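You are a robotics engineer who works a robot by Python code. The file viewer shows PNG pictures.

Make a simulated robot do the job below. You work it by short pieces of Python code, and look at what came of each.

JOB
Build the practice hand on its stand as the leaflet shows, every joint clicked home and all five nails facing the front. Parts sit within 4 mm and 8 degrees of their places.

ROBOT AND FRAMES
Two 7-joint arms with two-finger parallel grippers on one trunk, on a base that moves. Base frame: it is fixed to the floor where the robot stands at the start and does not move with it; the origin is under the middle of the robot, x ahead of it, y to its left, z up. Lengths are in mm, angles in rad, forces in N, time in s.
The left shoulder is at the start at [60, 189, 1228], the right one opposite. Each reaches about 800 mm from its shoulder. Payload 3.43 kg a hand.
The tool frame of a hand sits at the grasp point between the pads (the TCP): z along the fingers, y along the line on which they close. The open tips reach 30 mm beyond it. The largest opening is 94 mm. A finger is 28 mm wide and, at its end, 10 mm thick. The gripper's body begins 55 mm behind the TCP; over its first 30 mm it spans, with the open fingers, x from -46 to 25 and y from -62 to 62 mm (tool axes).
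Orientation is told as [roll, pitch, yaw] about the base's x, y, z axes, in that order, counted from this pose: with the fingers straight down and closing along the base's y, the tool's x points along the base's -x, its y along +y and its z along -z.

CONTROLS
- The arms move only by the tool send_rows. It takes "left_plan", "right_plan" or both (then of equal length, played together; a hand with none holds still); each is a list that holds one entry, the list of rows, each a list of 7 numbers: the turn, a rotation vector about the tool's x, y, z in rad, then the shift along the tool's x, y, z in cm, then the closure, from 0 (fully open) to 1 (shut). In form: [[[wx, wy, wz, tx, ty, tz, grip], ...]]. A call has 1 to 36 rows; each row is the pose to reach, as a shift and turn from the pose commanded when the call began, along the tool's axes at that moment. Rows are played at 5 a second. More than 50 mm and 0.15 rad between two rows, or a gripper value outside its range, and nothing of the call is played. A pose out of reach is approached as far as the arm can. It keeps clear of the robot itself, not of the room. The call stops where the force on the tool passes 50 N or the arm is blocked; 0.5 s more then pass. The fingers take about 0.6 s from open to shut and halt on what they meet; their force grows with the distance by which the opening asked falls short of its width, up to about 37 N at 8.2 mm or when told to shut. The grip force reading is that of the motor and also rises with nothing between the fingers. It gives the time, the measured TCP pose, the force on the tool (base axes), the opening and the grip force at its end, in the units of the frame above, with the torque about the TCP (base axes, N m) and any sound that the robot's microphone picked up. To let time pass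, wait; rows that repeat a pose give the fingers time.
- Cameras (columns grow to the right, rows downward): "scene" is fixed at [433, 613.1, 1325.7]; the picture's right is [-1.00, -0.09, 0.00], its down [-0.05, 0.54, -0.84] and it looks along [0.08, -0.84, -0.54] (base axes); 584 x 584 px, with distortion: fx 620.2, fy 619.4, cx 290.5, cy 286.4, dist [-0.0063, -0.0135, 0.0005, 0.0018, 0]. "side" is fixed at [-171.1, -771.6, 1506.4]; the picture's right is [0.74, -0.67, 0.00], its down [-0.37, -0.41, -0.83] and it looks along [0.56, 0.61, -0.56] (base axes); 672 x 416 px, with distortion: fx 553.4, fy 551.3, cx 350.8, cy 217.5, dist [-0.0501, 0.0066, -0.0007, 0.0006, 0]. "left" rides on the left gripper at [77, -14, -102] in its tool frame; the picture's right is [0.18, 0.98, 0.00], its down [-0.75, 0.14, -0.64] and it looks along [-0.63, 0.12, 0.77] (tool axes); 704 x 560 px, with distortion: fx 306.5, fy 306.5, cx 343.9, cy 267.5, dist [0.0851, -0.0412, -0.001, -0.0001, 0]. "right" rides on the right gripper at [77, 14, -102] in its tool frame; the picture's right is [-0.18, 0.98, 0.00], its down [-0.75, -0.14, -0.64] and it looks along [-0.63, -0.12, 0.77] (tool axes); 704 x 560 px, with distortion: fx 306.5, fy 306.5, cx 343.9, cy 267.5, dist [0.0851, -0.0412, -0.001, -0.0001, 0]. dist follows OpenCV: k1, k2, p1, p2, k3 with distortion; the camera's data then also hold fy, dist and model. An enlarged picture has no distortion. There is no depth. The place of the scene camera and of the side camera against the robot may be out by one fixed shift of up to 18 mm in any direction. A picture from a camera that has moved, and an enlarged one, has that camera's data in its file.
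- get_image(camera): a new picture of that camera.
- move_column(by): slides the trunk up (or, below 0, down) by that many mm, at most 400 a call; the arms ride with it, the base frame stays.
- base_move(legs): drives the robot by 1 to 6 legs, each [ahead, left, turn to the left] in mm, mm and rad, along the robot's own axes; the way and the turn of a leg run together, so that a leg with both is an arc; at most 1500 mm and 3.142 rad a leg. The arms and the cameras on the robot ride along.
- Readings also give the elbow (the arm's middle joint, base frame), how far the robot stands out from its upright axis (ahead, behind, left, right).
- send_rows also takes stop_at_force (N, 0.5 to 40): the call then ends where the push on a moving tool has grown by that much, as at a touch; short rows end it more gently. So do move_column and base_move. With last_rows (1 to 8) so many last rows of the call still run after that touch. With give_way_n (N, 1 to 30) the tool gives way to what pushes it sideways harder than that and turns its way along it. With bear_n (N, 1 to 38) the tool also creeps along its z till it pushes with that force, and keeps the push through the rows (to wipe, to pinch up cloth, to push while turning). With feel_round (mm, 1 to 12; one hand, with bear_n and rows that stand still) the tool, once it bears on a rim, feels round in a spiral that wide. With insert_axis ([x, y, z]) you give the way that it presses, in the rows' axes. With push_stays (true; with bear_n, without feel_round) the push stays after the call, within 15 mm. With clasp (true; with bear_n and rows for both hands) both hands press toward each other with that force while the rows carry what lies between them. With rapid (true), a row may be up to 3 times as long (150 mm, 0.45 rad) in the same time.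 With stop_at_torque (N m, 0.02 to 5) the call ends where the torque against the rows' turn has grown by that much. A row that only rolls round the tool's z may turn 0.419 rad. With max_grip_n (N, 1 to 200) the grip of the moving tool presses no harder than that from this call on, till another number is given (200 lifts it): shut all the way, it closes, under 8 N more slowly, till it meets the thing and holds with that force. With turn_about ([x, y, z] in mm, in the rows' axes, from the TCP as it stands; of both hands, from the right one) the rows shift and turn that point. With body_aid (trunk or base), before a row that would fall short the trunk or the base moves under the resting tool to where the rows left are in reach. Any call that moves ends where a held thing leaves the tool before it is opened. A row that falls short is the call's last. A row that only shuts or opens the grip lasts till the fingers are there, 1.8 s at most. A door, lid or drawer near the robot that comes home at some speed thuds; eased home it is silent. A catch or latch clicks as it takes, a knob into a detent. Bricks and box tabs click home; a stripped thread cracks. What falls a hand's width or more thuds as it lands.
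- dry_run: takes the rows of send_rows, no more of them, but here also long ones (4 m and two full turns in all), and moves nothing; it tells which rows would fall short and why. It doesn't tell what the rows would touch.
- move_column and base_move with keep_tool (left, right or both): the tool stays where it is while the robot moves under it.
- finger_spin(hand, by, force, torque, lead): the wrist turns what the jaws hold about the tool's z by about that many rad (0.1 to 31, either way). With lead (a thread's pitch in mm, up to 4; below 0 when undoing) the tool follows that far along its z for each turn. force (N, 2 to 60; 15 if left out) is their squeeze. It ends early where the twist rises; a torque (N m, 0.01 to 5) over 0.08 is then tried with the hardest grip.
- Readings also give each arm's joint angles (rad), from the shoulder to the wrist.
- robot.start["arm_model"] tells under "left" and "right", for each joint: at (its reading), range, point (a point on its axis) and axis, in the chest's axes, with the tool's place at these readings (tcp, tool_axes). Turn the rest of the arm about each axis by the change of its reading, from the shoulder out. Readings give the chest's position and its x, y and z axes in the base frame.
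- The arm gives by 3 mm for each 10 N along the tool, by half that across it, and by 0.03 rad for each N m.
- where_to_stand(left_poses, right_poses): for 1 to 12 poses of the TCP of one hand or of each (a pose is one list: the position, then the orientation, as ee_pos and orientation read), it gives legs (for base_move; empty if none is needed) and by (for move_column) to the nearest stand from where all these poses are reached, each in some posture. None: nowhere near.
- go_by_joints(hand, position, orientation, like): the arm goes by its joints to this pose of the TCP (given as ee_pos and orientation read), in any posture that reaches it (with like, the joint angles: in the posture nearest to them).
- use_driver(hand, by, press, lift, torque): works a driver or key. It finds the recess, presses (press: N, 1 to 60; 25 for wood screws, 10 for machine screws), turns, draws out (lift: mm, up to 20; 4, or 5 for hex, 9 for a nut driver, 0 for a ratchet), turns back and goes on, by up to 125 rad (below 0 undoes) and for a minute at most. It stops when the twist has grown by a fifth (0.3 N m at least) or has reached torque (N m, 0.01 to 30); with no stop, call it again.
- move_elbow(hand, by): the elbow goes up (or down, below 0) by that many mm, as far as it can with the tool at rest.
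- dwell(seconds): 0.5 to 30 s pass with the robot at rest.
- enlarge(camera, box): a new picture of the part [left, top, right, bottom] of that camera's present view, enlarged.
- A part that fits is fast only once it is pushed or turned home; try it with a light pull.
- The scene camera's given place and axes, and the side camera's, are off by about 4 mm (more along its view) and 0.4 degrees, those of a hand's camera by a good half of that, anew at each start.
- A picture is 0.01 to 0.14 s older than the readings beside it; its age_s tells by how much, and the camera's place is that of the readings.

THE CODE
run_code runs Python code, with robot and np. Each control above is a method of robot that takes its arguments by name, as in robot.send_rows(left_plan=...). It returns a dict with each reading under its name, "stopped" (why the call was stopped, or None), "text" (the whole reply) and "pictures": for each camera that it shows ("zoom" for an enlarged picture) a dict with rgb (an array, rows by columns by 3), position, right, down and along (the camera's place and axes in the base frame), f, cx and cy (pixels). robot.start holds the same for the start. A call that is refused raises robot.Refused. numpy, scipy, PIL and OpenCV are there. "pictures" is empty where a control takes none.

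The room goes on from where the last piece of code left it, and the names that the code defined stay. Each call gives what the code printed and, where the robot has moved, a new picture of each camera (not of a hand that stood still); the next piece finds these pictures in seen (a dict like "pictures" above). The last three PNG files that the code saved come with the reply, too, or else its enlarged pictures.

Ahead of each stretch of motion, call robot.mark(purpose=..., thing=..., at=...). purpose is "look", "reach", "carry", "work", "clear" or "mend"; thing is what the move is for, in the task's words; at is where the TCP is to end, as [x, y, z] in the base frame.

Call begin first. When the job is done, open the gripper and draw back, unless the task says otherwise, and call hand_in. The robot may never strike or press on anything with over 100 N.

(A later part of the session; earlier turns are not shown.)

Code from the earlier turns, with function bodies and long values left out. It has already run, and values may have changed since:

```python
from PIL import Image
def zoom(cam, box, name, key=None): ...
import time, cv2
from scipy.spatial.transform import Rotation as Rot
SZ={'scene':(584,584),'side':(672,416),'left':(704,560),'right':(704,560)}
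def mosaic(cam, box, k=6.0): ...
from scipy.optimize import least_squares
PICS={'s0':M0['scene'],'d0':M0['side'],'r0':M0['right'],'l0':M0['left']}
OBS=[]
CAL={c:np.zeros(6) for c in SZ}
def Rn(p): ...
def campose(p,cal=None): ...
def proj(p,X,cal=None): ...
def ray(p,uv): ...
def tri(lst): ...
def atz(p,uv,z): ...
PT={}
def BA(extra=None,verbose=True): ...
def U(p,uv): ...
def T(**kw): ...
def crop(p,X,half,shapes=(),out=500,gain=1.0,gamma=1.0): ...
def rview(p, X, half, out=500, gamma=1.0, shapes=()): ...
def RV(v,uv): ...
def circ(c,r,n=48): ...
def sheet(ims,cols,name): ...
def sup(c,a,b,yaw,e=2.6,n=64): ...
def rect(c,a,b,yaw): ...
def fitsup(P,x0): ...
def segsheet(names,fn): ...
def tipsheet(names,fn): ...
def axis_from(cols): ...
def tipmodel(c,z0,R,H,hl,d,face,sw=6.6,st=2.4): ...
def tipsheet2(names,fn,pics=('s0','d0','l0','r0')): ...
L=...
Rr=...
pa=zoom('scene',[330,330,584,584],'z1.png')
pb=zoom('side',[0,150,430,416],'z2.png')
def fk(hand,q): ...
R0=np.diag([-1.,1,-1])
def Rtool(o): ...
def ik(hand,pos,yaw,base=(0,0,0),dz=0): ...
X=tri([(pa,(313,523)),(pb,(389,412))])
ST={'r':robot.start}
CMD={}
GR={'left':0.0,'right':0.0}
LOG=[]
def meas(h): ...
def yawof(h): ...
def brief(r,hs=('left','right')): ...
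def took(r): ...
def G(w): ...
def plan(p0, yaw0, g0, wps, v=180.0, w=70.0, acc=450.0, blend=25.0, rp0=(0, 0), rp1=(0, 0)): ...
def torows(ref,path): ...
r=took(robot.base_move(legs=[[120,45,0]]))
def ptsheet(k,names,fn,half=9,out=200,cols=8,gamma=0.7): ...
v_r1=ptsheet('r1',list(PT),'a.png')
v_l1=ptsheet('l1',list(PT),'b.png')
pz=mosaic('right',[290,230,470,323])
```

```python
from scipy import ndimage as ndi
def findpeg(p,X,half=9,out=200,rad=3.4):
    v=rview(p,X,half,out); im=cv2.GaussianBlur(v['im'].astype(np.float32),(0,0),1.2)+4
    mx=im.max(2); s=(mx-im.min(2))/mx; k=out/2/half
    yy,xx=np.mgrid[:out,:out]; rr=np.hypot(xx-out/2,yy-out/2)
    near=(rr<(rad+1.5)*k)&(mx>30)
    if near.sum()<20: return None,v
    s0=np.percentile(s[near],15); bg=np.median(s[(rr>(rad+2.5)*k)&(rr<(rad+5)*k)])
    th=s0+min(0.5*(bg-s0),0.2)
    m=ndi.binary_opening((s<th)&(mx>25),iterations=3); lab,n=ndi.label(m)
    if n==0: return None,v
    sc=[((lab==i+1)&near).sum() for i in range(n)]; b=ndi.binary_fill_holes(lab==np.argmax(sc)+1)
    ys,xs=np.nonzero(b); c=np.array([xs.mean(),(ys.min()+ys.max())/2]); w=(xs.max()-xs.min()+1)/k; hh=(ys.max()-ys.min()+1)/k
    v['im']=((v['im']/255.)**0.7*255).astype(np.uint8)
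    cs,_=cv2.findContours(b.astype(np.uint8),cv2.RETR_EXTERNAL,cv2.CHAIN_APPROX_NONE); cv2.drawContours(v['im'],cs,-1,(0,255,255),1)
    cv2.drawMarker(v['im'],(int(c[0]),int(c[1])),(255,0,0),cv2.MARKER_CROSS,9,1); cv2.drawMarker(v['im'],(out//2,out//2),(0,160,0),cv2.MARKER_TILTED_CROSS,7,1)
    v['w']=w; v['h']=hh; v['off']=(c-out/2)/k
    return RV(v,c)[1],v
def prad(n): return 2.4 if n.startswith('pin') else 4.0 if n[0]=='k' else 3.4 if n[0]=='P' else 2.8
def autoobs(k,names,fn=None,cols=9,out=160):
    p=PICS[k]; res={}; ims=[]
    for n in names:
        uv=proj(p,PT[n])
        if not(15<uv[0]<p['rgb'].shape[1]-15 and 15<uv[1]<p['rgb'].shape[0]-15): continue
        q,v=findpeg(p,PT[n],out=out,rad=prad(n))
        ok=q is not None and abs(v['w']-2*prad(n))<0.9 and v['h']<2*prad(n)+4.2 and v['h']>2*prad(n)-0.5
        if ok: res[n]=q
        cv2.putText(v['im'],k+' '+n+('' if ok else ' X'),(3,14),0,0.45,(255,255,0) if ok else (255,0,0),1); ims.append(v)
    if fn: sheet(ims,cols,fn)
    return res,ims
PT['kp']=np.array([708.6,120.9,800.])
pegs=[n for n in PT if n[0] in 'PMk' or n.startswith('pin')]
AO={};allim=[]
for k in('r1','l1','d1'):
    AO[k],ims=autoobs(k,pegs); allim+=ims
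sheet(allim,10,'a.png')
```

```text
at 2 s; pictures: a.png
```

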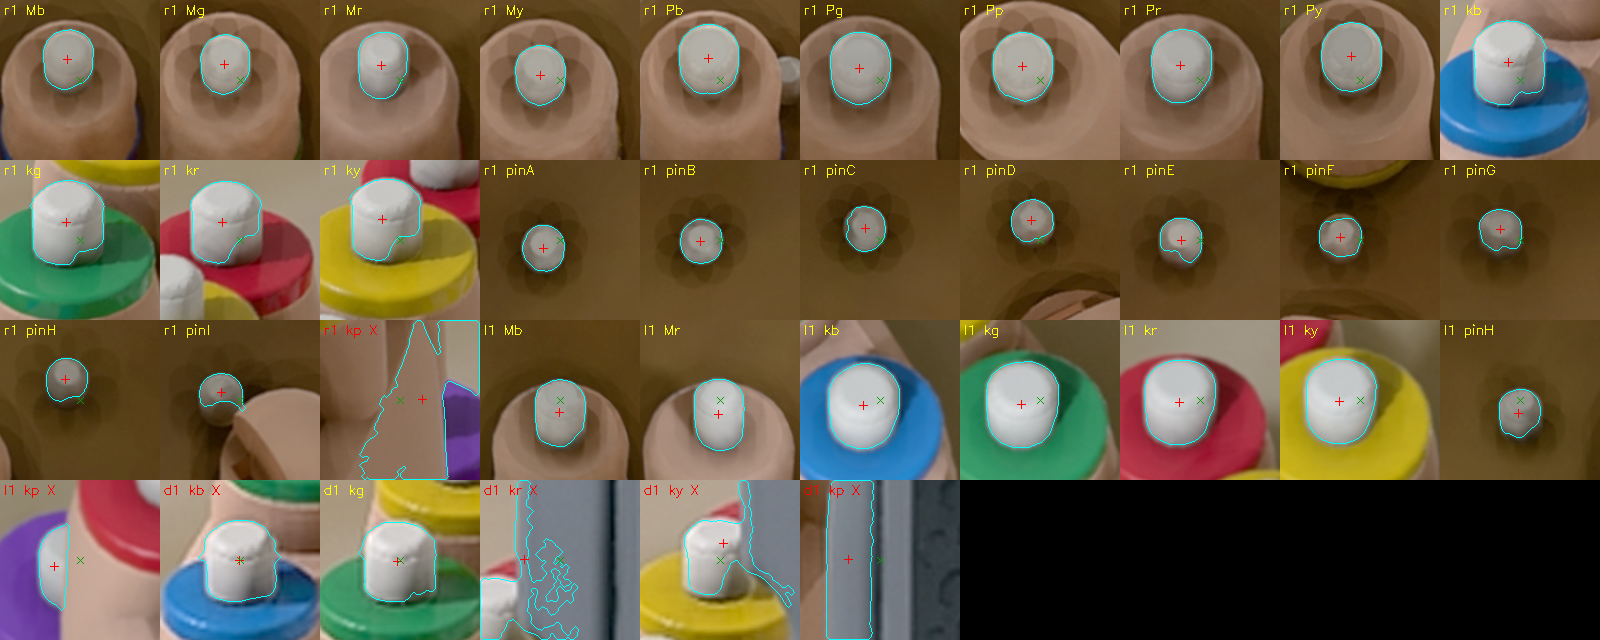

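```python
import inspect
src_fix=True
def findpeg(p,X,half=9,out=200,rad=3.4):
    v=rview(p,X,half,out); im=cv2.GaussianBlur(v['im'].astype(np.float32),(0,0),1.2)+4
    mx=im.max(2); s=(mx-im.min(2))/mx; k=out/2/half
    yy,xx=np.mgrid[:out,:out]; rr=np.hypot(xx-out/2,yy-out/2)
    near=(rr<(rad+1.5)*k)&(mx>30); v['w']=v['h']=0
    if near.sum()<20: return None,v
    s0=np.percentile(s[near],15); bg=np.median(s[(rr>(rad+2.5)*k)&(rr<(rad+5)*k)])
    th=s0+min(0.55*(bg-s0),0.28)
    m=ndi.binary_opening((s<th)&(mx>25),iterations=3); lab,n=ndi.label(m)
    if n==0: return None,v
    sc=[((lab==i+1)&near).sum() for i in range(n)]; b=ndi.binary_fill_holes(lab==np.argmax(sc)+1)
    ys,xs=np.nonzero(b); c=np.array([(xs.min()+xs.max())/2,(ys.min()+ys.max())/2]); w=(xs.max()-xs.min()+1)/k; hh=(ys.max()-ys.min()+1)/k
    v['im']=((v['im']/255.)**0.7*255).astype(np.uint8)
    cs,_=cv2.findContours(b.astype(np.uint8),cv2.RETR_EXTERNAL,cv2.CHAIN_APPROX_NONE); cv2.drawContours(v['im'],cs,-1,(0,255,255),1)
    cv2.drawMarker(v['im'],(int(c[0]),int(c[1])),(255,0,0),cv2.MARKER_CROSS,9,1); cv2.drawMarker(v['im'],(out//2,out//2),(0,160,0),cv2.MARKER_TILTED_CROSS,7,1)
    v['w']=w; v['h']=hh; v['off']=(c-out/2)/k
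    return RV(v,c)[1],v
OBS=[o for o in OBS if o[1]!='wr2']
for k in('r1','l1','d1'):
    AO[k],_=autoobs(k,[n for n in pegs if n not in('kp','pinI')])
    for n,q in AO[k].items(): OBS.append((k,n,q,2.0 if n.startswith('pin') else 1.5))
for n,uv in dict(st1=(90,80),st2=(97,82),st3=(94,71),st4=(95,79)).items(): OBS.append(('r1',n,RV(v_r1[n],uv)[1],2))
for n,uv in dict(st1=(98,122),st2=(101,118),st3=(98,120),st4=(101,119),wr1=(68,100),wr3=(75,93),wr4=(79,102)).items(): OBS.append(('l1',n,RV(v_l1[n],uv)[1],2))
SC=np.array([1,1,1,.001,.001,.001])
def campose(p,cal=None,d=None):
    c=(cal or CAL)[p['cam']]; R=p.get('_R')
    if R is None: R=p['_R']=Rn(p)
    C=np.array(p['position'])+R@c[:3]; R=R@Rot.from_rotvec(c[3:]).as_matrix()
    d=p.get('d') if d is None else d
    if d is not None: C=C+d[:3]; R=Rot.from_rotvec(d[3:]).as_matrix()@R
    return C,R
def proj(p,X,cal=None,d=None):
    C,R=campose(p,cal,d); q=(np.asarray(X,float)-C)@R
    return np.stack([p['f']*q[...,0]/q[...,2]+p['cx'],p['f']*q[...,1]/q[...,2]+p['cy']],-1)
from scipy.sparse import lil_matrix
SIGP=[0.3,0.0012]
def BA(extra=None,verbose=True,show=None):
    cnt={}
    for o in OBS: cnt.setdefault(o[1],set()).add(PICS[o[0]]['cam'] if PICS[o[0]]['cam'] in('scene','side') else o[0])
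    obs=[o for o in OBS if len(cnt[o[1]])>1]
    names=sorted({o[1] for o in obs}); idx={n:i for i,n in enumerate(names)}
    X0=np.array([PT[n] if n in PT else tri([(PICS[o[0]],o[2]) for o in obs if o[1]==n]) for n in names])
    cams=list(SZ); grp={}
    for o in obs: grp.setdefault(o[0],[]).append(o)
    grp={p:(np.array([idx[o[1]] for o in l]),np.array([o[2] for o in l]),np.array([o[3] for o in l])) for p,l in grp.items()}
    hp=[p for p in grp if PICS[p]['cam'] in('left','right')]; n0=30+6*len(hp)
    def unpack(x):
        cal={c:x[6*i:6*i+6]*SC for i,c in enumerate(cams)}; ds={}
        for j,p in enumerate(hp):
            d=x[30+6*j:36+6*j]*SC
            if p in('r0','l0'):
                C=PICS[p]['position']; d=d+np.array([x[27]-x[29]*1e-3*C[1],x[28]+x[29]*1e-3*C[0],0,0,0,x[29]*1e-3])
            ds[p]=d
        return cal,ds,x[n0:].reshape(-1,3)
    Rs={c:Rn(PICS['s0' if c=='scene' else 'd0']) for c in('scene','side')}
    def fun(x):
        cal,ds,X=unpack(x); sh=x[24:27]; r=[]
        for p,(ii,uv,s) in grp.items(): r.append(((proj(PICS[p],X[ii],cal,ds.get(p))-uv)/s[:,None]).ravel())
        for c in cams:
            if c in Rs: r+= [(cal[c][:3]-Rs[c].T@sh)/np.array([2.5,2.5,4]),cal[c][3:]/0.005]
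            else: r+=[cal[c][:3]/1.5,cal[c][3:]/0.003]
        r+=[sh/9,x[27:30]/np.array([2,2,2]),(x[30:n0].reshape(-1,6)*SC/np.repeat(SIGP,3)).ravel()]
        if extra: r.append(extra(cal,{n:X[i] for n,i in idx.items()}))
        return np.concatenate(r)
    x0=np.concatenate([np.concatenate([CAL[c]/SC for c in cams]),np.zeros(6+6*len(hp)),X0.ravel()])
    s=least_squares(fun,x0,loss='soft_l1',f_scale=2)
    cal,ds,X=unpack(s.x); CAL.update(cal)
    for p in hp: PICS[p]['d']=ds[p]
    mv=np.array([X[i]-PT[n] for n,i in idx.items() if n in PT])
    for n,i in idx.items(): PT[n]=X[i].copy()
    cov=np.linalg.inv(s.jac.T@s.jac); sd=np.sqrt(np.diag(cov))
    if verbose:
        for i,c in enumerate(cams): print(c,s.x[6*i:6*i+6],'sd',sd[6*i:6*i+6])
        print('shift',s.x[24:27],'drive',s.x[27:30],'pts moved',mv.mean(0))
        for p,(ii,uv,sg) in grp.items():
            if show is not None and p not in show: continue
            e=proj(PICS[p],X[ii])-uv; w=np.argmax((e**2).sum(1)); print(p,len(ii),'rms',np.sqrt((e**2).mean()).round(2),'worst',names[ii[w]],e[w], s.x[30+6*hp.index(p):36+6*hp.index(p)] if p in hp else '')
    return {n:sd[n0+3*i:n0+3+3*i] for n,i in idx.items()}
sd=BA()
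for n in ['st','wr','kb','kr','Py','Pg','pinA']: print(n,PT[n],sd[n])
```

```text
scene [-7.8  15.29 10.17 -0.88 -2.04 -0.06] sd [2.05 2.32 2.63 2.31 2.   2.57]
side [ 6.16 10.75 14.04 -1.98  2.8  -2.8 ] sd [2.75 3.02 3.65 2.33 2.15 2.83]
left [ 0.88 -0.75 -2.61 -2.11 -1.72  2.82] sd [1.27 1.24 1.56 2.21 2.19 1.87]
right [-0.17  1.    2.07  0.01  0.98  1.41] sd [1.23 1.26 1.53 2.22 2.07 1.84]
shift [  7.79   0.39 -16.93] drive [-0.11  1.14  1.75] pts moved [0.37 2.07 0.99]
r0 23 rms 0.76 worst st1 [ 0.17 -2.24] [ 0.19  0.02  0.1   0.01 -1.14  0.36]
s0 29 rms 0.52 worst st2 [-0.21  1.55] 
d0 26 rms 0.65 worst wr4 [-2.32 -0.93] 
l0 27 rms 1.1 worst wr4 [-3.84  0.18] [-0.19  0.01  0.15  0.35  0.   -0.82]
r1 23 rms 0.78 worst st2 [2.97 0.04] [-0.11 -0.04 -0.13  0.24  1.08 -0.44]
l1 14 rms 0.79 worst st4 [1.2  1.98] [ 0.1   0.01 -0.1  -0.23 -0.31  0.29]
st [514.49  -8.49 795.85] [1.54 1.35 1.82]
wr [561.04 158.51 832.89] [1.6  1.48 1.85]
kb [628.59  79.3  841.36] [1.66 1.39 1.82]
kr [687.28 109.66 849.5 ] [1.77 1.45 1.85]
Py [ 438.07 -124.31  813.1 ] [1.48 1.32 1.76]
Pg [ 507.89 -229.54  809.95] [1.56 1.41 1.82]
pinA [ 393.08 -282.1   770.63] [1.56 1.49 1.91]
at 2 s; pictures: none, as the robot has not moved
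```

```python
def move(h,wps,ref=None,kw=None,dry=False,hold=0,rp=None,**pk):
    p0,R=meas(h) if ref is None else ref
    e=np.degrees(Rot.from_matrix(R@R0.T).as_euler('xyz'))
    y0=e[2]; yref=YAW.get(h,y0); y0+=360*round((yref-y0)/360)
    path=plan(p0,y0,GR[h],wps,rp0=e[:2],rp1=(0,0) if rp is None else rp,**pk); path+=[path[-1]]*hold
    rows=torows((p0,R),path)
    if dry: return robot.dry_run(**{h+'_plan':[rows]})['text'],len(rows)
    r=took(robot.send_rows(**{h+'_plan':[rows]},**(kw or {})))
    GR[h]=path[-1][2]; YAW[h]=path[-1][1][2]; CMD[h]=(np.array(path[-1][0]),Rtool(np.radians(path[-1][1])))
    print('rows',len(rows),'target',path[-1][0],round(path[-1][1][2],2),'err',np.array(r[h+'_ee_pos'])-path[-1][0]); brief(r,(h,)); return r
YAW={}
wps=[([561,158.5,940],-4.5,G(44)),([561,158.5,878],-4.5,G(44))]
print(move('left',wps,dry=True))
robot.mark(purpose='reach',thing='wrist',at=[561,158.5,848])
r=move('left',wps)
```

```text
('every row is in reach', 9)
rows 9 target [561.  158.5 878. ] -4.5 err [-3.3 -0.3  1.3]
t 4.7 stopped: None
  left [557.7 158.2 879.3] [ 0.17 -0.11 -4.41] F [0.8 0.2 0.1] T [-0.02  0.    0.  ] w 43.9 gf 0.0
  | left joints allow a turn about the tool's z of: [3.142, -2.793]
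at 5 s; pictures: scene, left, side
```

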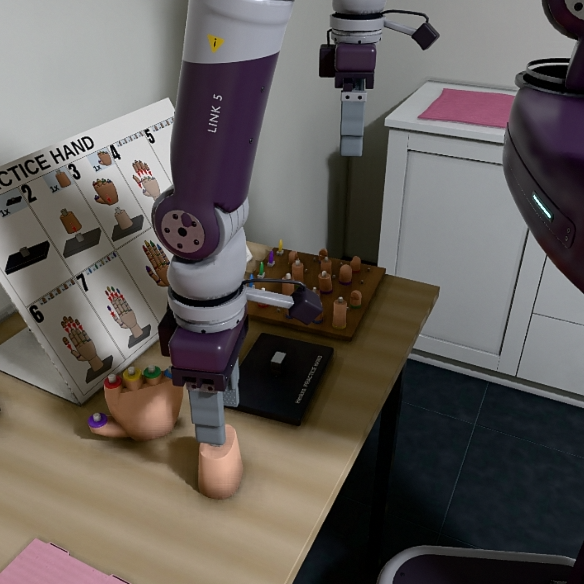

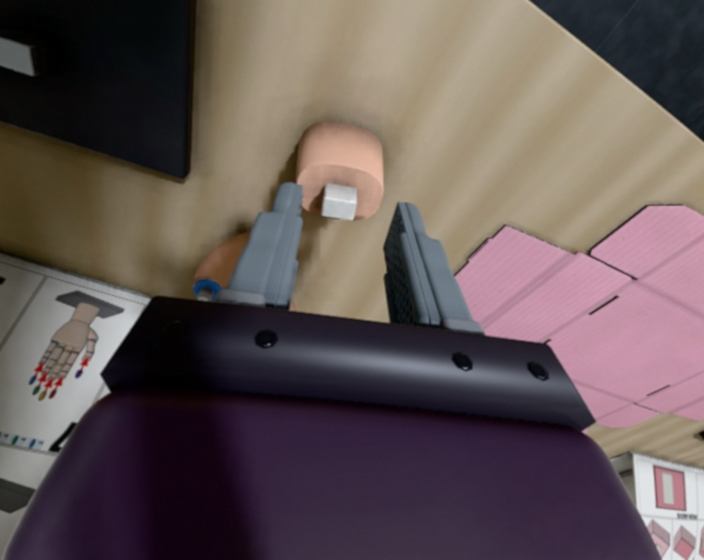

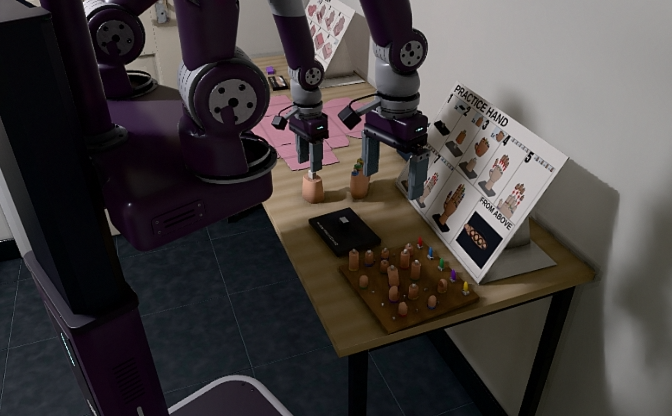

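```python
print(r['text'])
PICS['l2']=mosaic('left',[225,110,460,300]); print(PICS['l2']['position'])
Image.fromarray(PICS['l2']['rgb']).save('a.png')
p=zoom('right',[255,25,372,118],None); print(p['position'],p['right'],p['down'],p['along']); print(PICS['r1']['position'],PICS['r1']['right'],PICS['r1']['down'],PICS['r1']['along'])
PICS['s2']=mosaic('scene',[170,385,267,482]); PICS['d2']=mosaic('side',[260,135,372,204])
Image.fromarray(np.hstack([PICS['s2']['rgb'][:580],np.pad(PICS['d2']['rgb'],((0,200),(0,0),(0,0)))[:580]])).save('b.png')
```

```text
time: 4.7
left_ee_pos: [557.7, 158.2, 879.3]
left_orientation: [0.003, -0.002, -0.077]
left_wrist_force: [0.8, 0.2, 0.1]
left_torque: [-0.02, 0.0, 0.0]
left_gripper_width: 43.9
left_finger_force: 0.0
left_joint angles: [-0.202, 0.827, 0.504, 1.555, -0.016, 0.251, 0.14]
left_elbow: [456.8, 177.5, 1339.5]
right_ee_pos: [435.2, -225.9, 1044.6]
right_orientation: [0.002, 0.003, 0.002]
right_wrist_force: [-0.4, -0.1, 0.2]
right_torque: [0.04, 0.01, 0.02]
right_gripper_width: 94.0
right_finger_force: 0.1
right_joint angles: [0.314, -0.003, 0.696, 2.053, 0.002, 0.398, -0.316]
right_elbow: [301.5, -181.9, 1485.4]
left joints allow a turn about the tool's z of: [3.142, -2.793]
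trunk travel left (down, up): [-800.0, 190.0]
robot x, y, heading: [120.3, 44.7, 0.001]
stands out: [482.0, 259.0, 266.0, 333.0]
chest position: [123.9, 43.7, 1226.2]
chest axes: [[1.0, 0.0014, -0.0015], [-0.0014, 1.0, 0.0005], [0.0015, -0.0005, 1.0]]
[478.4 148.9 982.1]
[ 357.5 -209.6 1145.2] [0.18 0.98 0.  ] [ 0.75 -0.14  0.64] [ 0.63 -0.12 -0.77]
[ 360.8 -208.7 1145.4] [0.18 0.98 0.  ] [ 0.76 -0.14  0.64] [ 0.63 -0.12 -0.77]
at 5 s; pictures: a.png, b.png
```

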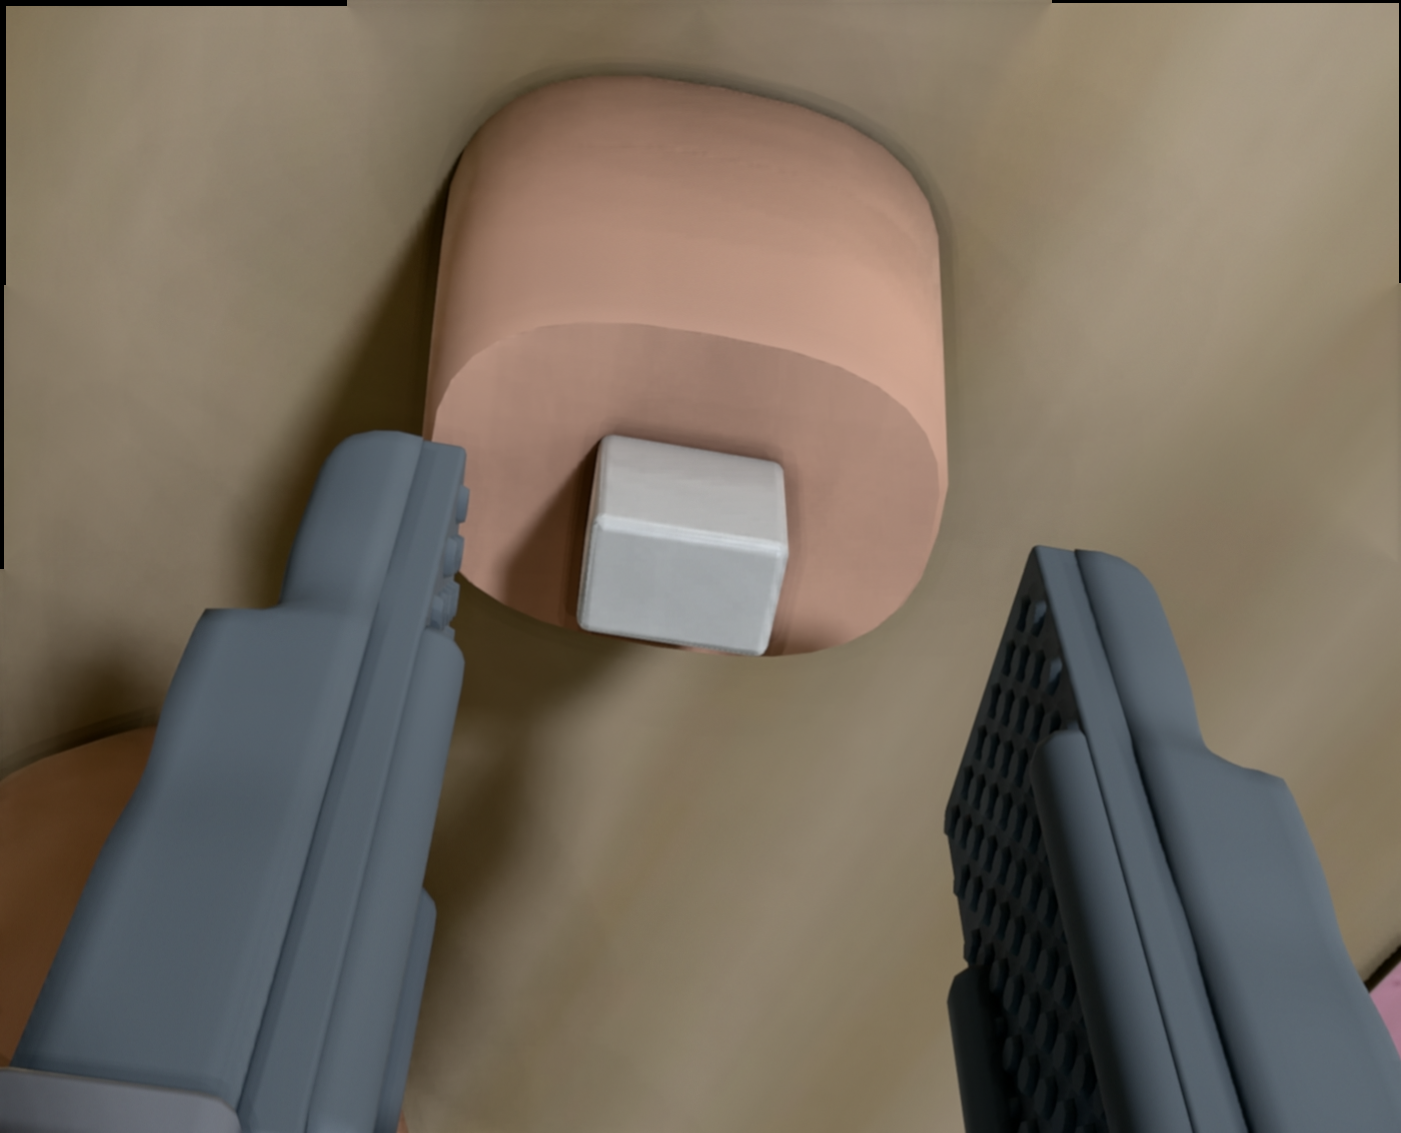

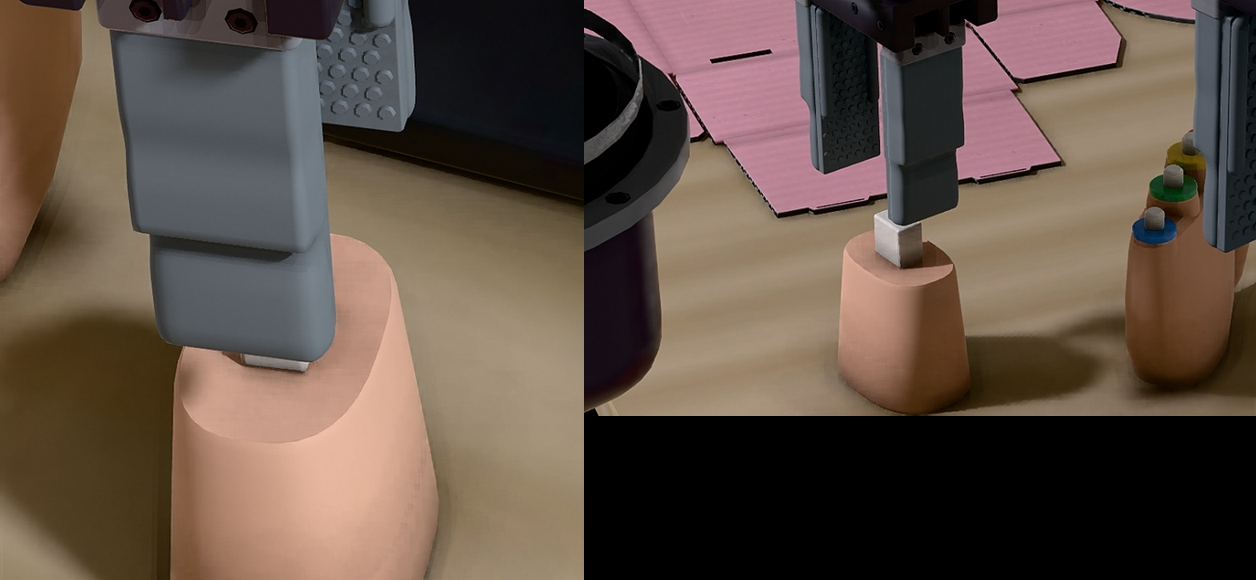

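```python
PICS['r2']=mosaic('right',[255,25,704,300])
def pnp(k,obs):
    p=PICS[k]; names=list(obs); X=np.array([PT[n] for n in names]); uv=np.array([obs[n] for n in names])
    s=least_squares(lambda x:(proj(p,X,None,x*SC)-uv).ravel(),np.zeros(6),loss='soft_l1'); 
    return s.x,np.sqrt((s.fun**2).mean()),np.sqrt(np.diag(np.linalg.inv(s.jac.T@s.jac)))*0.8
AO['r2'],_=autoobs('r2',[n for n in pegs if n not in('kp','pinI')])
print(pnp('r2',AO['r2'])); print(pnp('r1',AO['r1']))
np.set_printoptions(precision=4)
for k in('r0','r1','r2','l0','l1','l2'): print(k,PICS[k]['position'],PICS[k]['right'],PICS[k]['down'],PICS[k]['along'])
np.set_printoptions(precision=2)
def fkw(r,h):
    x,R,_=fk(h,r[h+'_joint angles']); A=np.array(r['chest axes']).T; return np.array(r['chest position'])+A@x
for rr in [robot.start]+LOG:
    for h in('left','right'): print(h,rr[h+'_ee_pos'],fkw(rr,h),fk(h,rr[h+'_joint angles'])[0])
print({k:v for k,v in seen['left'].items() if k in('position','along')})
```

```text
(array([2.16, 0.14, 0.42, 2.23, 4.47, 2.62]), np.float64(0.5508848705590634), array([0.73, 0.57, 0.3 , 1.45, 2.05, 0.55]))
(array([-0.01, -0.46, -0.47,  1.35,  1.12, -0.31]), np.float64(0.37739836898074586), array([0.7 , 0.54, 0.29, 1.38, 1.98, 0.49]))
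r0 [ 235.1 -256.  1145. ] [ 0.1846  0.9828 -0.0004] [ 0.7548 -0.1416  0.6405] [ 0.6294 -0.1186 -0.768 ]
r1 [ 360.8 -208.7 1145.4] [0.1806 0.9835 0.0002] [ 0.7562 -0.139   0.6394] [ 0.6289 -0.1152 -0.7689]
r2 [ 357.5 -209.6 1145.2] [0.183  0.9832 0.0001] [ 0.7544 -0.1405  0.6412] [ 0.6304 -0.1172 -0.7674]
l0 [ 330.8   55.3 1155.7] [-0.1841  0.9829  0.0009] [0.7541 0.1406 0.6416] [ 0.6305  0.1187 -0.7671]
l1 [ 454.5  103.2 1155.4] [-0.1857  0.9826  0.0025] [0.7556 0.1412 0.6398] [ 0.6282  0.1208 -0.7686]
l2 [478.4 148.9 982.1] [-0.109   0.994   0.0027] [0.7594 0.0815 0.6455] [ 0.6414  0.0724 -0.7637]
left [408.1, 70.9, 1053.2] [ 407.41   71.62 1055.87] [ 405.22   71.52 -172.58]
right [312.2, -270.9, 1044.0] [ 312.48 -269.81 1046.86] [ 310.29 -269.92 -181.51]
left [532.7, 117.5, 1052.7] [ 530.54  118.69 1053.59] [ 405.1    72.33 -172.77]
right [436.6, -225.6, 1044.5] [ 436.33 -223.74 1044.75] [ 310.4  -269.96 -181.76]
left [557.7, 158.2, 879.3] [556.71 157.95 880.03] [ 433.48  113.47 -345.58]
right [435.2, -225.9, 1044.6] [ 433.29 -225.21 1044.09] [ 309.29 -269.43 -181.51]
{'position': array([478.4, 148.9, 982.1]), 'along': array([ 0.64,  0.07, -0.76])}
at 5 s; pictures: 163_zoom.png, 164_zoom.png, 165_zoom.png
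```

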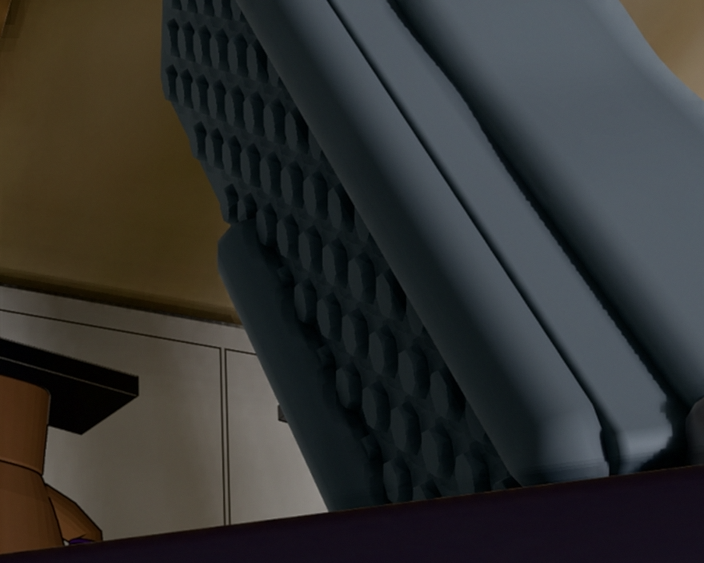

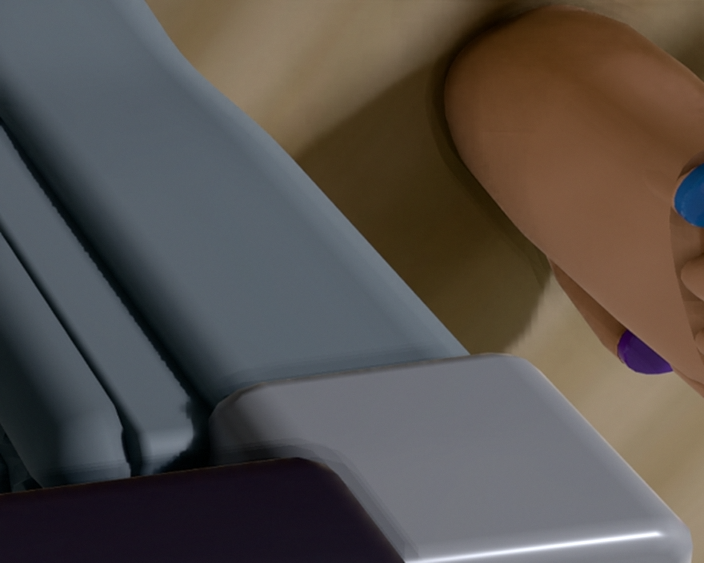

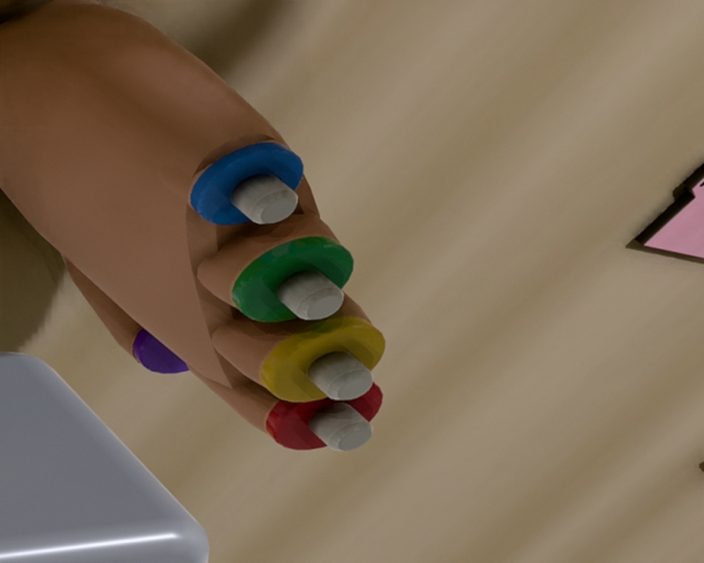

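```python
NOM={'left':dict(position=np.array([77,-14,-102.]),right=[0.184,0.983,0],down=[-0.755,0.141,-0.641],along=[-0.630,0.118,0.768]),
     'right':dict(position=np.array([77,14,-102.]),right=[-0.184,0.983,0],down=[-0.755,-0.141,-0.641],along=[-0.630,-0.118,0.768])}
def toolpic(p):
    q={k:p[k] for k in('rgb','f','cx','cy','cam')}; q.update(NOM[p['cam']]); return q
PICS['rf']=mosaic('right',[190,185,307,278]); 
def crop2(p,X,half,out=330,gamma=0.7):
    C,R=campose(p); X=np.asarray(X,float); d=(X-C)@R[:,2]; uv=proj(p,X); h=half*p['f']/d; s=out/(2*h)
    M=np.array([[s,0,-s*(uv[0]-h)],[0,s,-s*(uv[1]-h)],[0,0,1]])
    im=cv2.warpAffine(p['rgb'],M[:2],(out,out),flags=cv2.INTER_CUBIC); im=((im/255.)**gamma*255).astype(np.uint8).copy()
    cv2.drawMarker(im,(out//2,out//2),(0,255,0),cv2.MARKER_CROSS,9,1)
    return dict(im=im,H=np.linalg.inv(M),p=p)
FC=[('l0',14,-47),('l0',-14,-47),('l2',14,-21.95),('l2',14,21.95),('l2',-14,21.95),('r0',14,47),('r0',-14,47),('rf',14,-47),('rf',-14,-47)]
FV=[crop2(toolpic(PICS[k]),[x,y,30],6) for k,x,y in FC]
sheet(FV,5,'a.png')
```

```text
at 5 s; pictures: a.png
```

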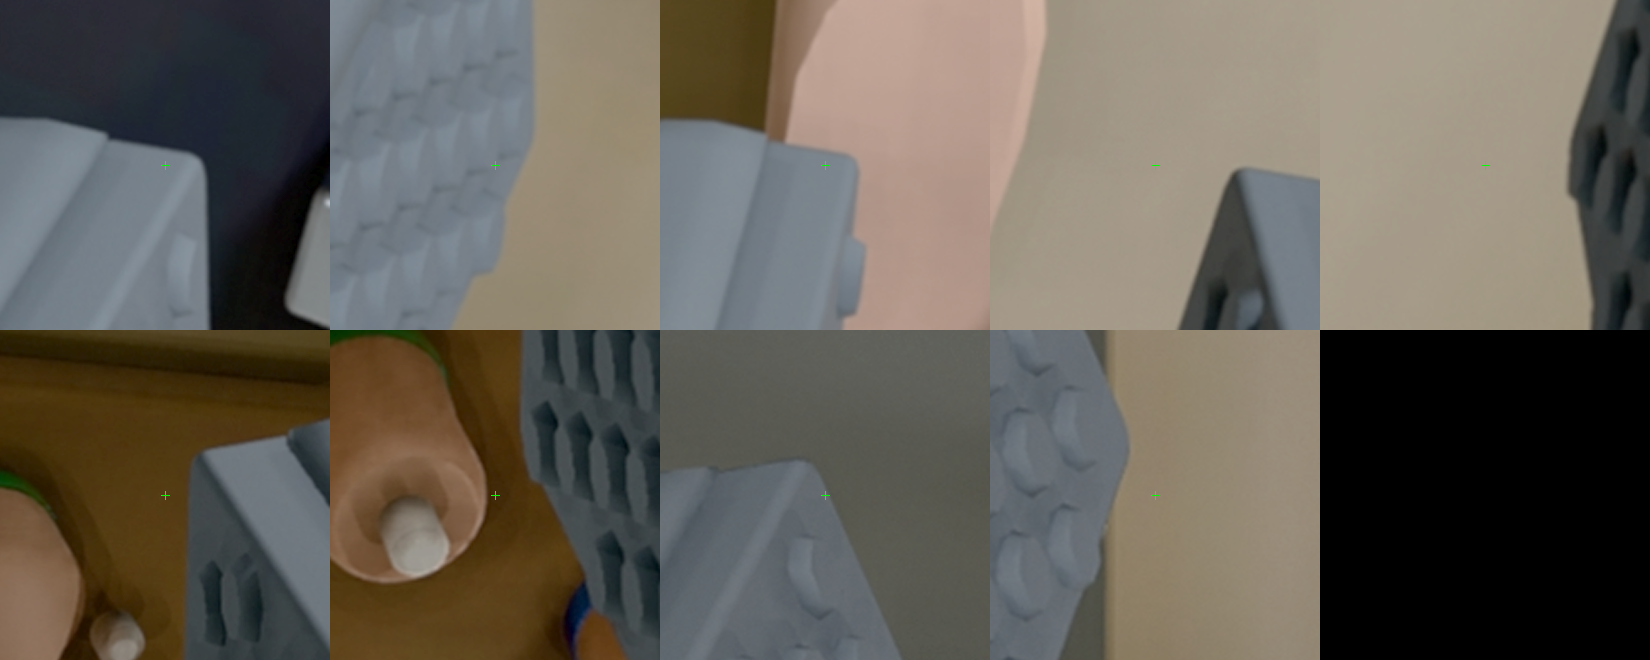

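```python
FO=[]
for (k,x,y),v,uv,sg in zip(FC,FV,[(204,156),(206,135),(198,156),(248,167),(250,148),(194,122),(190,110),(150,129),(142,115)],[2,5,2,2,5,2,5,2,5]):
    FO.append((toolpic(PICS[k]),np.sign(x),y,RV(v,uv)[1],sg))
def fuse(p,rd):
    if p.get('fused'): return p
    h=p['cam']; n=dict(NOM[h]); Rc=Rn(n); Rt=Rtool(rd[h+'_orientation']); C2=np.array(rd[h+'_ee_pos'])+Rt@n['position']; R2=Rt@Rc
    R1=Rn(p); p['raw']=(np.array(p['position']),R1); p['diff']=np.r_[C2-p['position'],1000*Rot.from_matrix(R2@R1.T).as_rotvec()]
    p['position']=(np.array(p['position'])+C2)/2; p['_R']=Rot.from_rotvec(p['diff'][3:]/2000).as_matrix()@R1; p['fused']=True; p.pop('d',None); return p
for k,rd in dict(r0=robot.start,l0=robot.start,r1=LOG[0],l1=LOG[0],r2=LOG[1],l2=LOG[1]).items(): print(k,fuse(PICS[k],rd)['diff'])
def toolpose(p):
    # tool pose in the world from a hand picture (with its fitted correction)
    C,R=campose(p); Ct,Rt=campose(toolpic(p)); Rw=R@Rt.T; return C-Rw@Ct,Rw
FG=np.array([14,0.9,30.])
def BA(verbose=True,show=None):
    cnt={}
    for o in OBS: cnt.setdefault(o[1],set()).add(PICS[o[0]]['cam'] if PICS[o[0]]['cam'] in('scene','side') else o[0])
    obs=[o for o in OBS if len(cnt[o[1]])>1]
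    names=sorted({o[1] for o in obs}); idx={n:i for i,n in enumerate(names)}
    X0=np.array([PT[n] if n in PT else tri([(PICS[o[0]],o[2]) for o in obs if o[1]==n]) for n in names])
    cams=list(SZ); grp={}
    for o in obs: grp.setdefault(o[0],[]).append(o)
    grp={p:(np.array([idx[o[1]] for o in l]),np.array([o[2] for o in l]),np.array([o[3] for o in l])) for p,l in grp.items()}
    hp=[p for p in grp if PICS[p]['cam'] in('left','right')]; n0=30+6*len(hp)
    def unpack(x):
        cal={c:x[6*i:6*i+6]*SC for i,c in enumerate(cams)}
        return cal,{p:x[30+6*j:36+6*j]*SC for j,p in enumerate(hp)},x[n0:].reshape(-1,3)
    Rs={c:Rn(PICS['s0' if c=='scene' else 'd0']) for c in('scene','side')}
    def fun(x):
        cal,ds,X=unpack(x); sh=x[24:27]; r=[]; fg=x[27:30]
        for p,(ii,uv,s) in grp.items(): r.append(((proj(PICS[p],X[ii],cal,ds.get(p))-uv)/s[:,None]).ravel())
        for c in cams:
            if c in Rs: r+= [(cal[c][:3]-Rs[c].T@sh)/np.array([2.5,2.5,4]),cal[c][3:]/0.005]
            else: r+=[cal[c][:3]/1.8,cal[c][3:]/0.003]
        r+=[sh/9,(fg-[14,0.9,30])/0.7,(x[30:n0].reshape(-1,6)*SC/np.repeat(SIGP,3)).ravel()]
        for p,sx,y,uv,sg in FO: r.append((proj(p,[sx*fg[0],y+np.sign(y)*fg[1],fg[2]],cal)-uv)/sg)
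        return np.concatenate(r)
    x0=np.concatenate([np.concatenate([CAL[c]/SC for c in cams]),np.zeros(3),FG,np.concatenate([PICS[p].get('d',np.zeros(6))/SC for p in hp]),X0.ravel()])
    s=least_squares(fun,x0,loss='soft_l1',f_scale=2)
    cal,ds,X=unpack(s.x); CAL.update(cal); FG[:]=s.x[27:30]
    for p in hp: PICS[p]['d']=ds[p]
    mv=np.array([X[i]-PT[n] for n,i in idx.items() if n in PT])
    for n,i in idx.items(): PT[n]=X[i].copy()
    cov=np.linalg.inv(s.jac.T@s.jac); sd=np.sqrt(np.diag(cov))
    if verbose:
        for i,c in enumerate(cams): print(c,s.x[6*i:6*i+6],'sd',sd[6*i:6*i+6])
        print('shift',s.x[24:27],'finger',s.x[27:30],'pts moved',mv.mean(0),'finger res',s.fun[-2*len(FO):].std().round(2))
        for p,(ii,uv,sg) in grp.items():
            if show is not None and p not in show: continue
            e=proj(PICS[p],X[ii])-uv; w=np.argmax((e**2).sum(1)); print(p,len(ii),'rms',np.sqrt((e**2).mean()).round(2),'worst',names[ii[w]],e[w], s.x[30+6*hp.index(p):36+6*hp.index(p)] if p in hp else '')
    return {n:sd[n0+3*i:n0+3+3*i] for n,i in idx.items()}
SIGP[:]=[0.7,0.0016]
for n,q in AO['r2'].items(): OBS.append(('r2',n,q,2.0 if n.startswith('pin') else 1.5))
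OBS=[o for o in OBS if o[1] not in('wr1','wr3','wr4')]
c4=np.array([(600,519),(783,546),(763,655),(581,626)],float)
def diagx(q):
    l1=np.cross(np.r_[q[0],1],np.r_[q[2],1]); l2=np.cross(np.r_[q[1],1],np.r_[q[3],1]); x=np.cross(l1,l2); return x[:2]/x[2]
OBS.append(('l2','wr',diagx(c4),2))
sd=BA()
for n in ['st','wr','kb','kr','Py','Pg','pinA']: print(n,PT[n],sd[n])
tp,tR=toolpose(PICS['l2']); print('tool',tp,np.degrees(Rot.from_matrix(tR@R0.T).as_euler('xyz')))
Q=np.array([atz(PICS['l2'],uv,PT['wr'][2]) for uv in c4]); print((Q-tp)@tR)
for a,b in[((615,436),(770,459)),((610,516),(772,539)),((595,631),(750,655))]:
    d=atz(PICS['l2'],b,PT['wr'][2])-atz(PICS['l2'],a,PT['wr'][2]); print('edge yaw',np.degrees(np.arctan2(-d[0],d[1])))
```

```text
r0 [ 0.41 -0.9   1.23  0.2   2.61  0.78]
l0 [ 0.42  1.63 -0.41 -1.94  1.91  0.84]
r1 [-0.72 -3.05  1.48 -0.71  3.32 -1.37]
l1 [ 1.55 -0.03 -0.48 -1.12  1.24  1.11]
r2 [ 0.98 -2.66  1.66  1.85  3.62  1.07]
l2 [ 1.22  0.98 -1.   -0.39  3.68 -1.25]
scene [-8.62 13.41 13.01  0.73 -0.76 -0.84] sd [1.75 2.04 1.93 2.17 1.93 2.47]
side [ 7.33  9.4  14.13 -2.83  3.67 -2.57] sd [2.56 2.92 2.84 2.43 2.17 2.52]
left [-1.08 -0.21 -3.57 -1.82 -2.87  1.78] sd [0.33 0.54 1.04 2.15 2.04 1.44]
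right [-0.17  2.66  1.65  0.1   0.21  0.09] sd [0.32 0.54 0.84 2.12 1.79 1.27]
shift [  8.82  -0.85 -15.86] finger [13.75  1.1  30.24] pts moved [-0.08 -3.    2.1 ] finger res 0.22
r0 23 rms 0.74 worst st1 [ 0.12 -2.23] [ 0.37  0.02  0.28 -0.02 -0.83  0.77]
s0 26 rms 0.54 worst st2 [-0.29  1.6 ] 
d0 23 rms 0.53 worst wr [0.12 1.66] 
l0 24 rms 0.83 worst st2 [-3.17 -0.08] [-0.35  0.32  0.48  1.03 -0.64 -0.03]
r1 23 rms 0.78 worst st2 [2.95 0.14] [-0.18 -0.52 -0.41  0.34  0.38 -0.9 ]
l1 11 rms 0.57 worst st4 [1.05 1.81] [-0.16 -0.35 -0.04 -0.89  0.29 -1.15]
r2 19 rms 0.47 worst kr [-0.66 -1.57] [ 0.17  0.1  -0.29 -0.59  0.6   0.39]
l2 1 rms 0.22 worst wr [0.3  0.11] [ 0.09  0.42  0.07  0.32 -0.11  0.18]
st [514.47 -11.71 797.76] [0.78 0.52 1.31]
wr [561.1  154.99 834.32] [0.87 0.58 1.4 ]
kb [628.49  75.92 842.78] [0.95 0.55 1.35]
kr [687.11 106.25 850.97] [1.08 0.62 1.4 ]
Py [ 438.09 -127.24  815.25] [0.68 0.49 1.23]
Pg [ 507.73 -232.31  812.24] [0.79 0.6  1.28]
pinA [ 393.05 -284.78  773.22] [0.73 0.68 1.36]
tool [557.37 158.25 880.03] [ 0.21 -0.22 -4.37]
[[  1.62 -11.44  45.65]
 [  1.94   5.21  45.71]
 [ -9.58   5.7   45.76]
 [ -9.55 -11.61  45.7 ]]
edge yaw -3.0270885732821635
edge yaw -2.912228208397297
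edge yaw -4.169014260581221
at 5 s; pictures: none, as the robot has not moved
```

```python
def mv(h,wps,**k): return move(h,wps,ref=CMD[h],**k)
def tail(h,path,kw=None):
    rows=torows(CMD[h],path); r=took(robot.send_rows(**{h+'_plan':[rows]},**(kw or {})))
    GR[h]=path[-1][2]; YAW[h]=path[-1][1][2]; CMD[h]=(np.array(path[-1][0],float),Rtool(np.radians(path[-1][1])))
    print('rows',len(rows),'target',np.array(path[-1][0]),round(path[-1][1][2],2),'err',np.array(r[h+'_ee_pos'])-path[-1][0]); brief(r,(h,)); return r
def mk(h,wps,**pk):
    p0,R=CMD[h]; e=np.degrees(Rot.from_matrix(R@R0.T).as_euler('xyz'))
    return plan(p0,YAW[h],GR[h],wps,rp0=e[:2],**pk)
def grip(path,g): return path+[(path[-1][0],path[-1][1],g)]
CMD['left']=(tp.copy(),Rtool(np.radians([0.15,-0.15,-4.42]))); YAW['left']=-4.42
W=PT['wr'].copy(); zg=W[2]-17+1.5+30.2
path=mk('left',[([W[0],W[1],870],-3.5,G(40),60),([W[0],W[1],zg],-3.5,G(32),60)],blend=8)
r=tail('left',grip(path,1.0))
```

```text
rows 5 target [561.1  154.99 849.02] -3.5 err [-0.5   0.41 -0.42]
t 6.3 stopped: None
  left [560.6 155.4 848.6] [-0.23  0.23 -3.67] F [0.1 0.1 0.4] T [ 0.   -0.01  0.01] w 17.0 gf 37.1
  | left joints allow a turn about the tool's z of: [3.142, -2.793]
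at 6 s; pictures: scene, left, side
```

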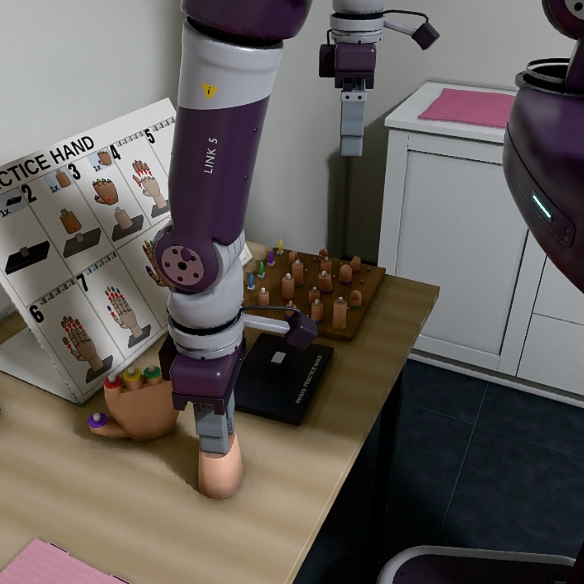

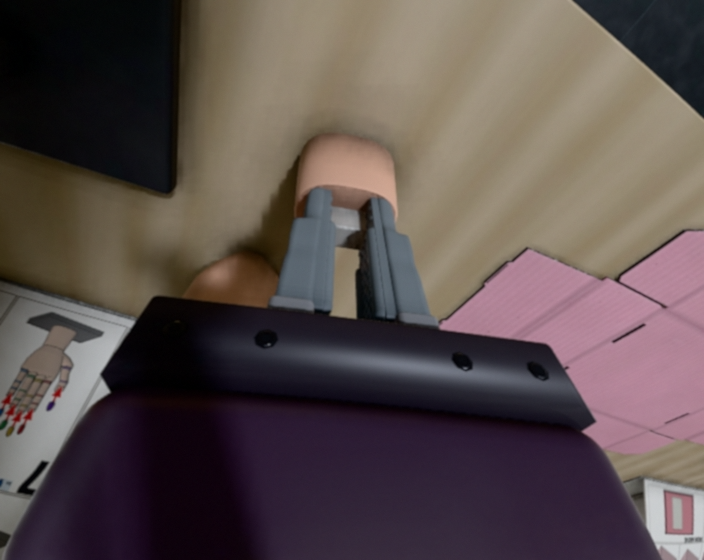

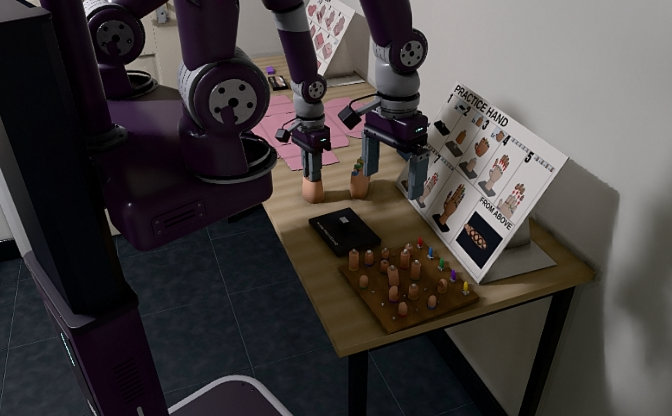

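```python
def ortho(p,c,half,z,out=800,yaw=0,gamma=0.6):
    # top-down rectified view of plane z; up in the picture = +x' ; left = +y'
    cs,sn=np.cos(np.radians(yaw)),np.sin(np.radians(yaw)); ex=np.array([cs,sn,0]); ey=np.array([-sn,cs,0]); o=np.array([c[0],c[1],z]); s=2*half/out
    W_=lambda u,v:o-ey*(u-out/2)*s-ex*(v-out/2)*s
    src=np.float32([[0,0],[out,0],[out,out],[0,out]]); dst=np.float32([proj(p,W_(*q)) for q in src])
    H=cv2.getPerspectiveTransform(src,dst); im=cv2.warpPerspective(p['rgb'],H,(out,out),flags=cv2.INTER_CUBIC|cv2.WARP_INVERSE_MAP)
    return dict(im=((im/255.)**gamma*255).astype(np.uint8).copy(),H=H,p=p,W=W_)
def grid(v,step,col=(0,255,255)):
    n=v['im'].shape[0]; im=v['im'].copy()
    for t in np.arange(n/2%step,n,step): cv2.line(im,(int(t),0),(int(t),n),col,1); cv2.line(im,(0,int(t)),(n,int(t)),col,1)
    v['im']=cv2.addWeighted(v['im'],0.75,im,0.25,0); return v
S0=PT['st']
sheet([grid(ortho(PICS[k],S0,85,773.5,850,-14.5),50) for k in('r2','s0')],2,'a.png')
sheet([grid(ortho(PICS[k],S0,15,S0[2],450,-14.5),75) for k in('r2','s0','l1','l0')],4,'b.png')
PICS['l3']=fuse(mosaic('left',[285,125,402,255]),ST['r']); Image.fromarray(PICS['l3']['rgb']).save('c.png'); print(PICS['l3']['diff'])
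```

```text
[ 0.3   0.23  0.46 -1.04  1.27 -1.3 ]
at 6 s; pictures: a.png, b.png, c.png
```

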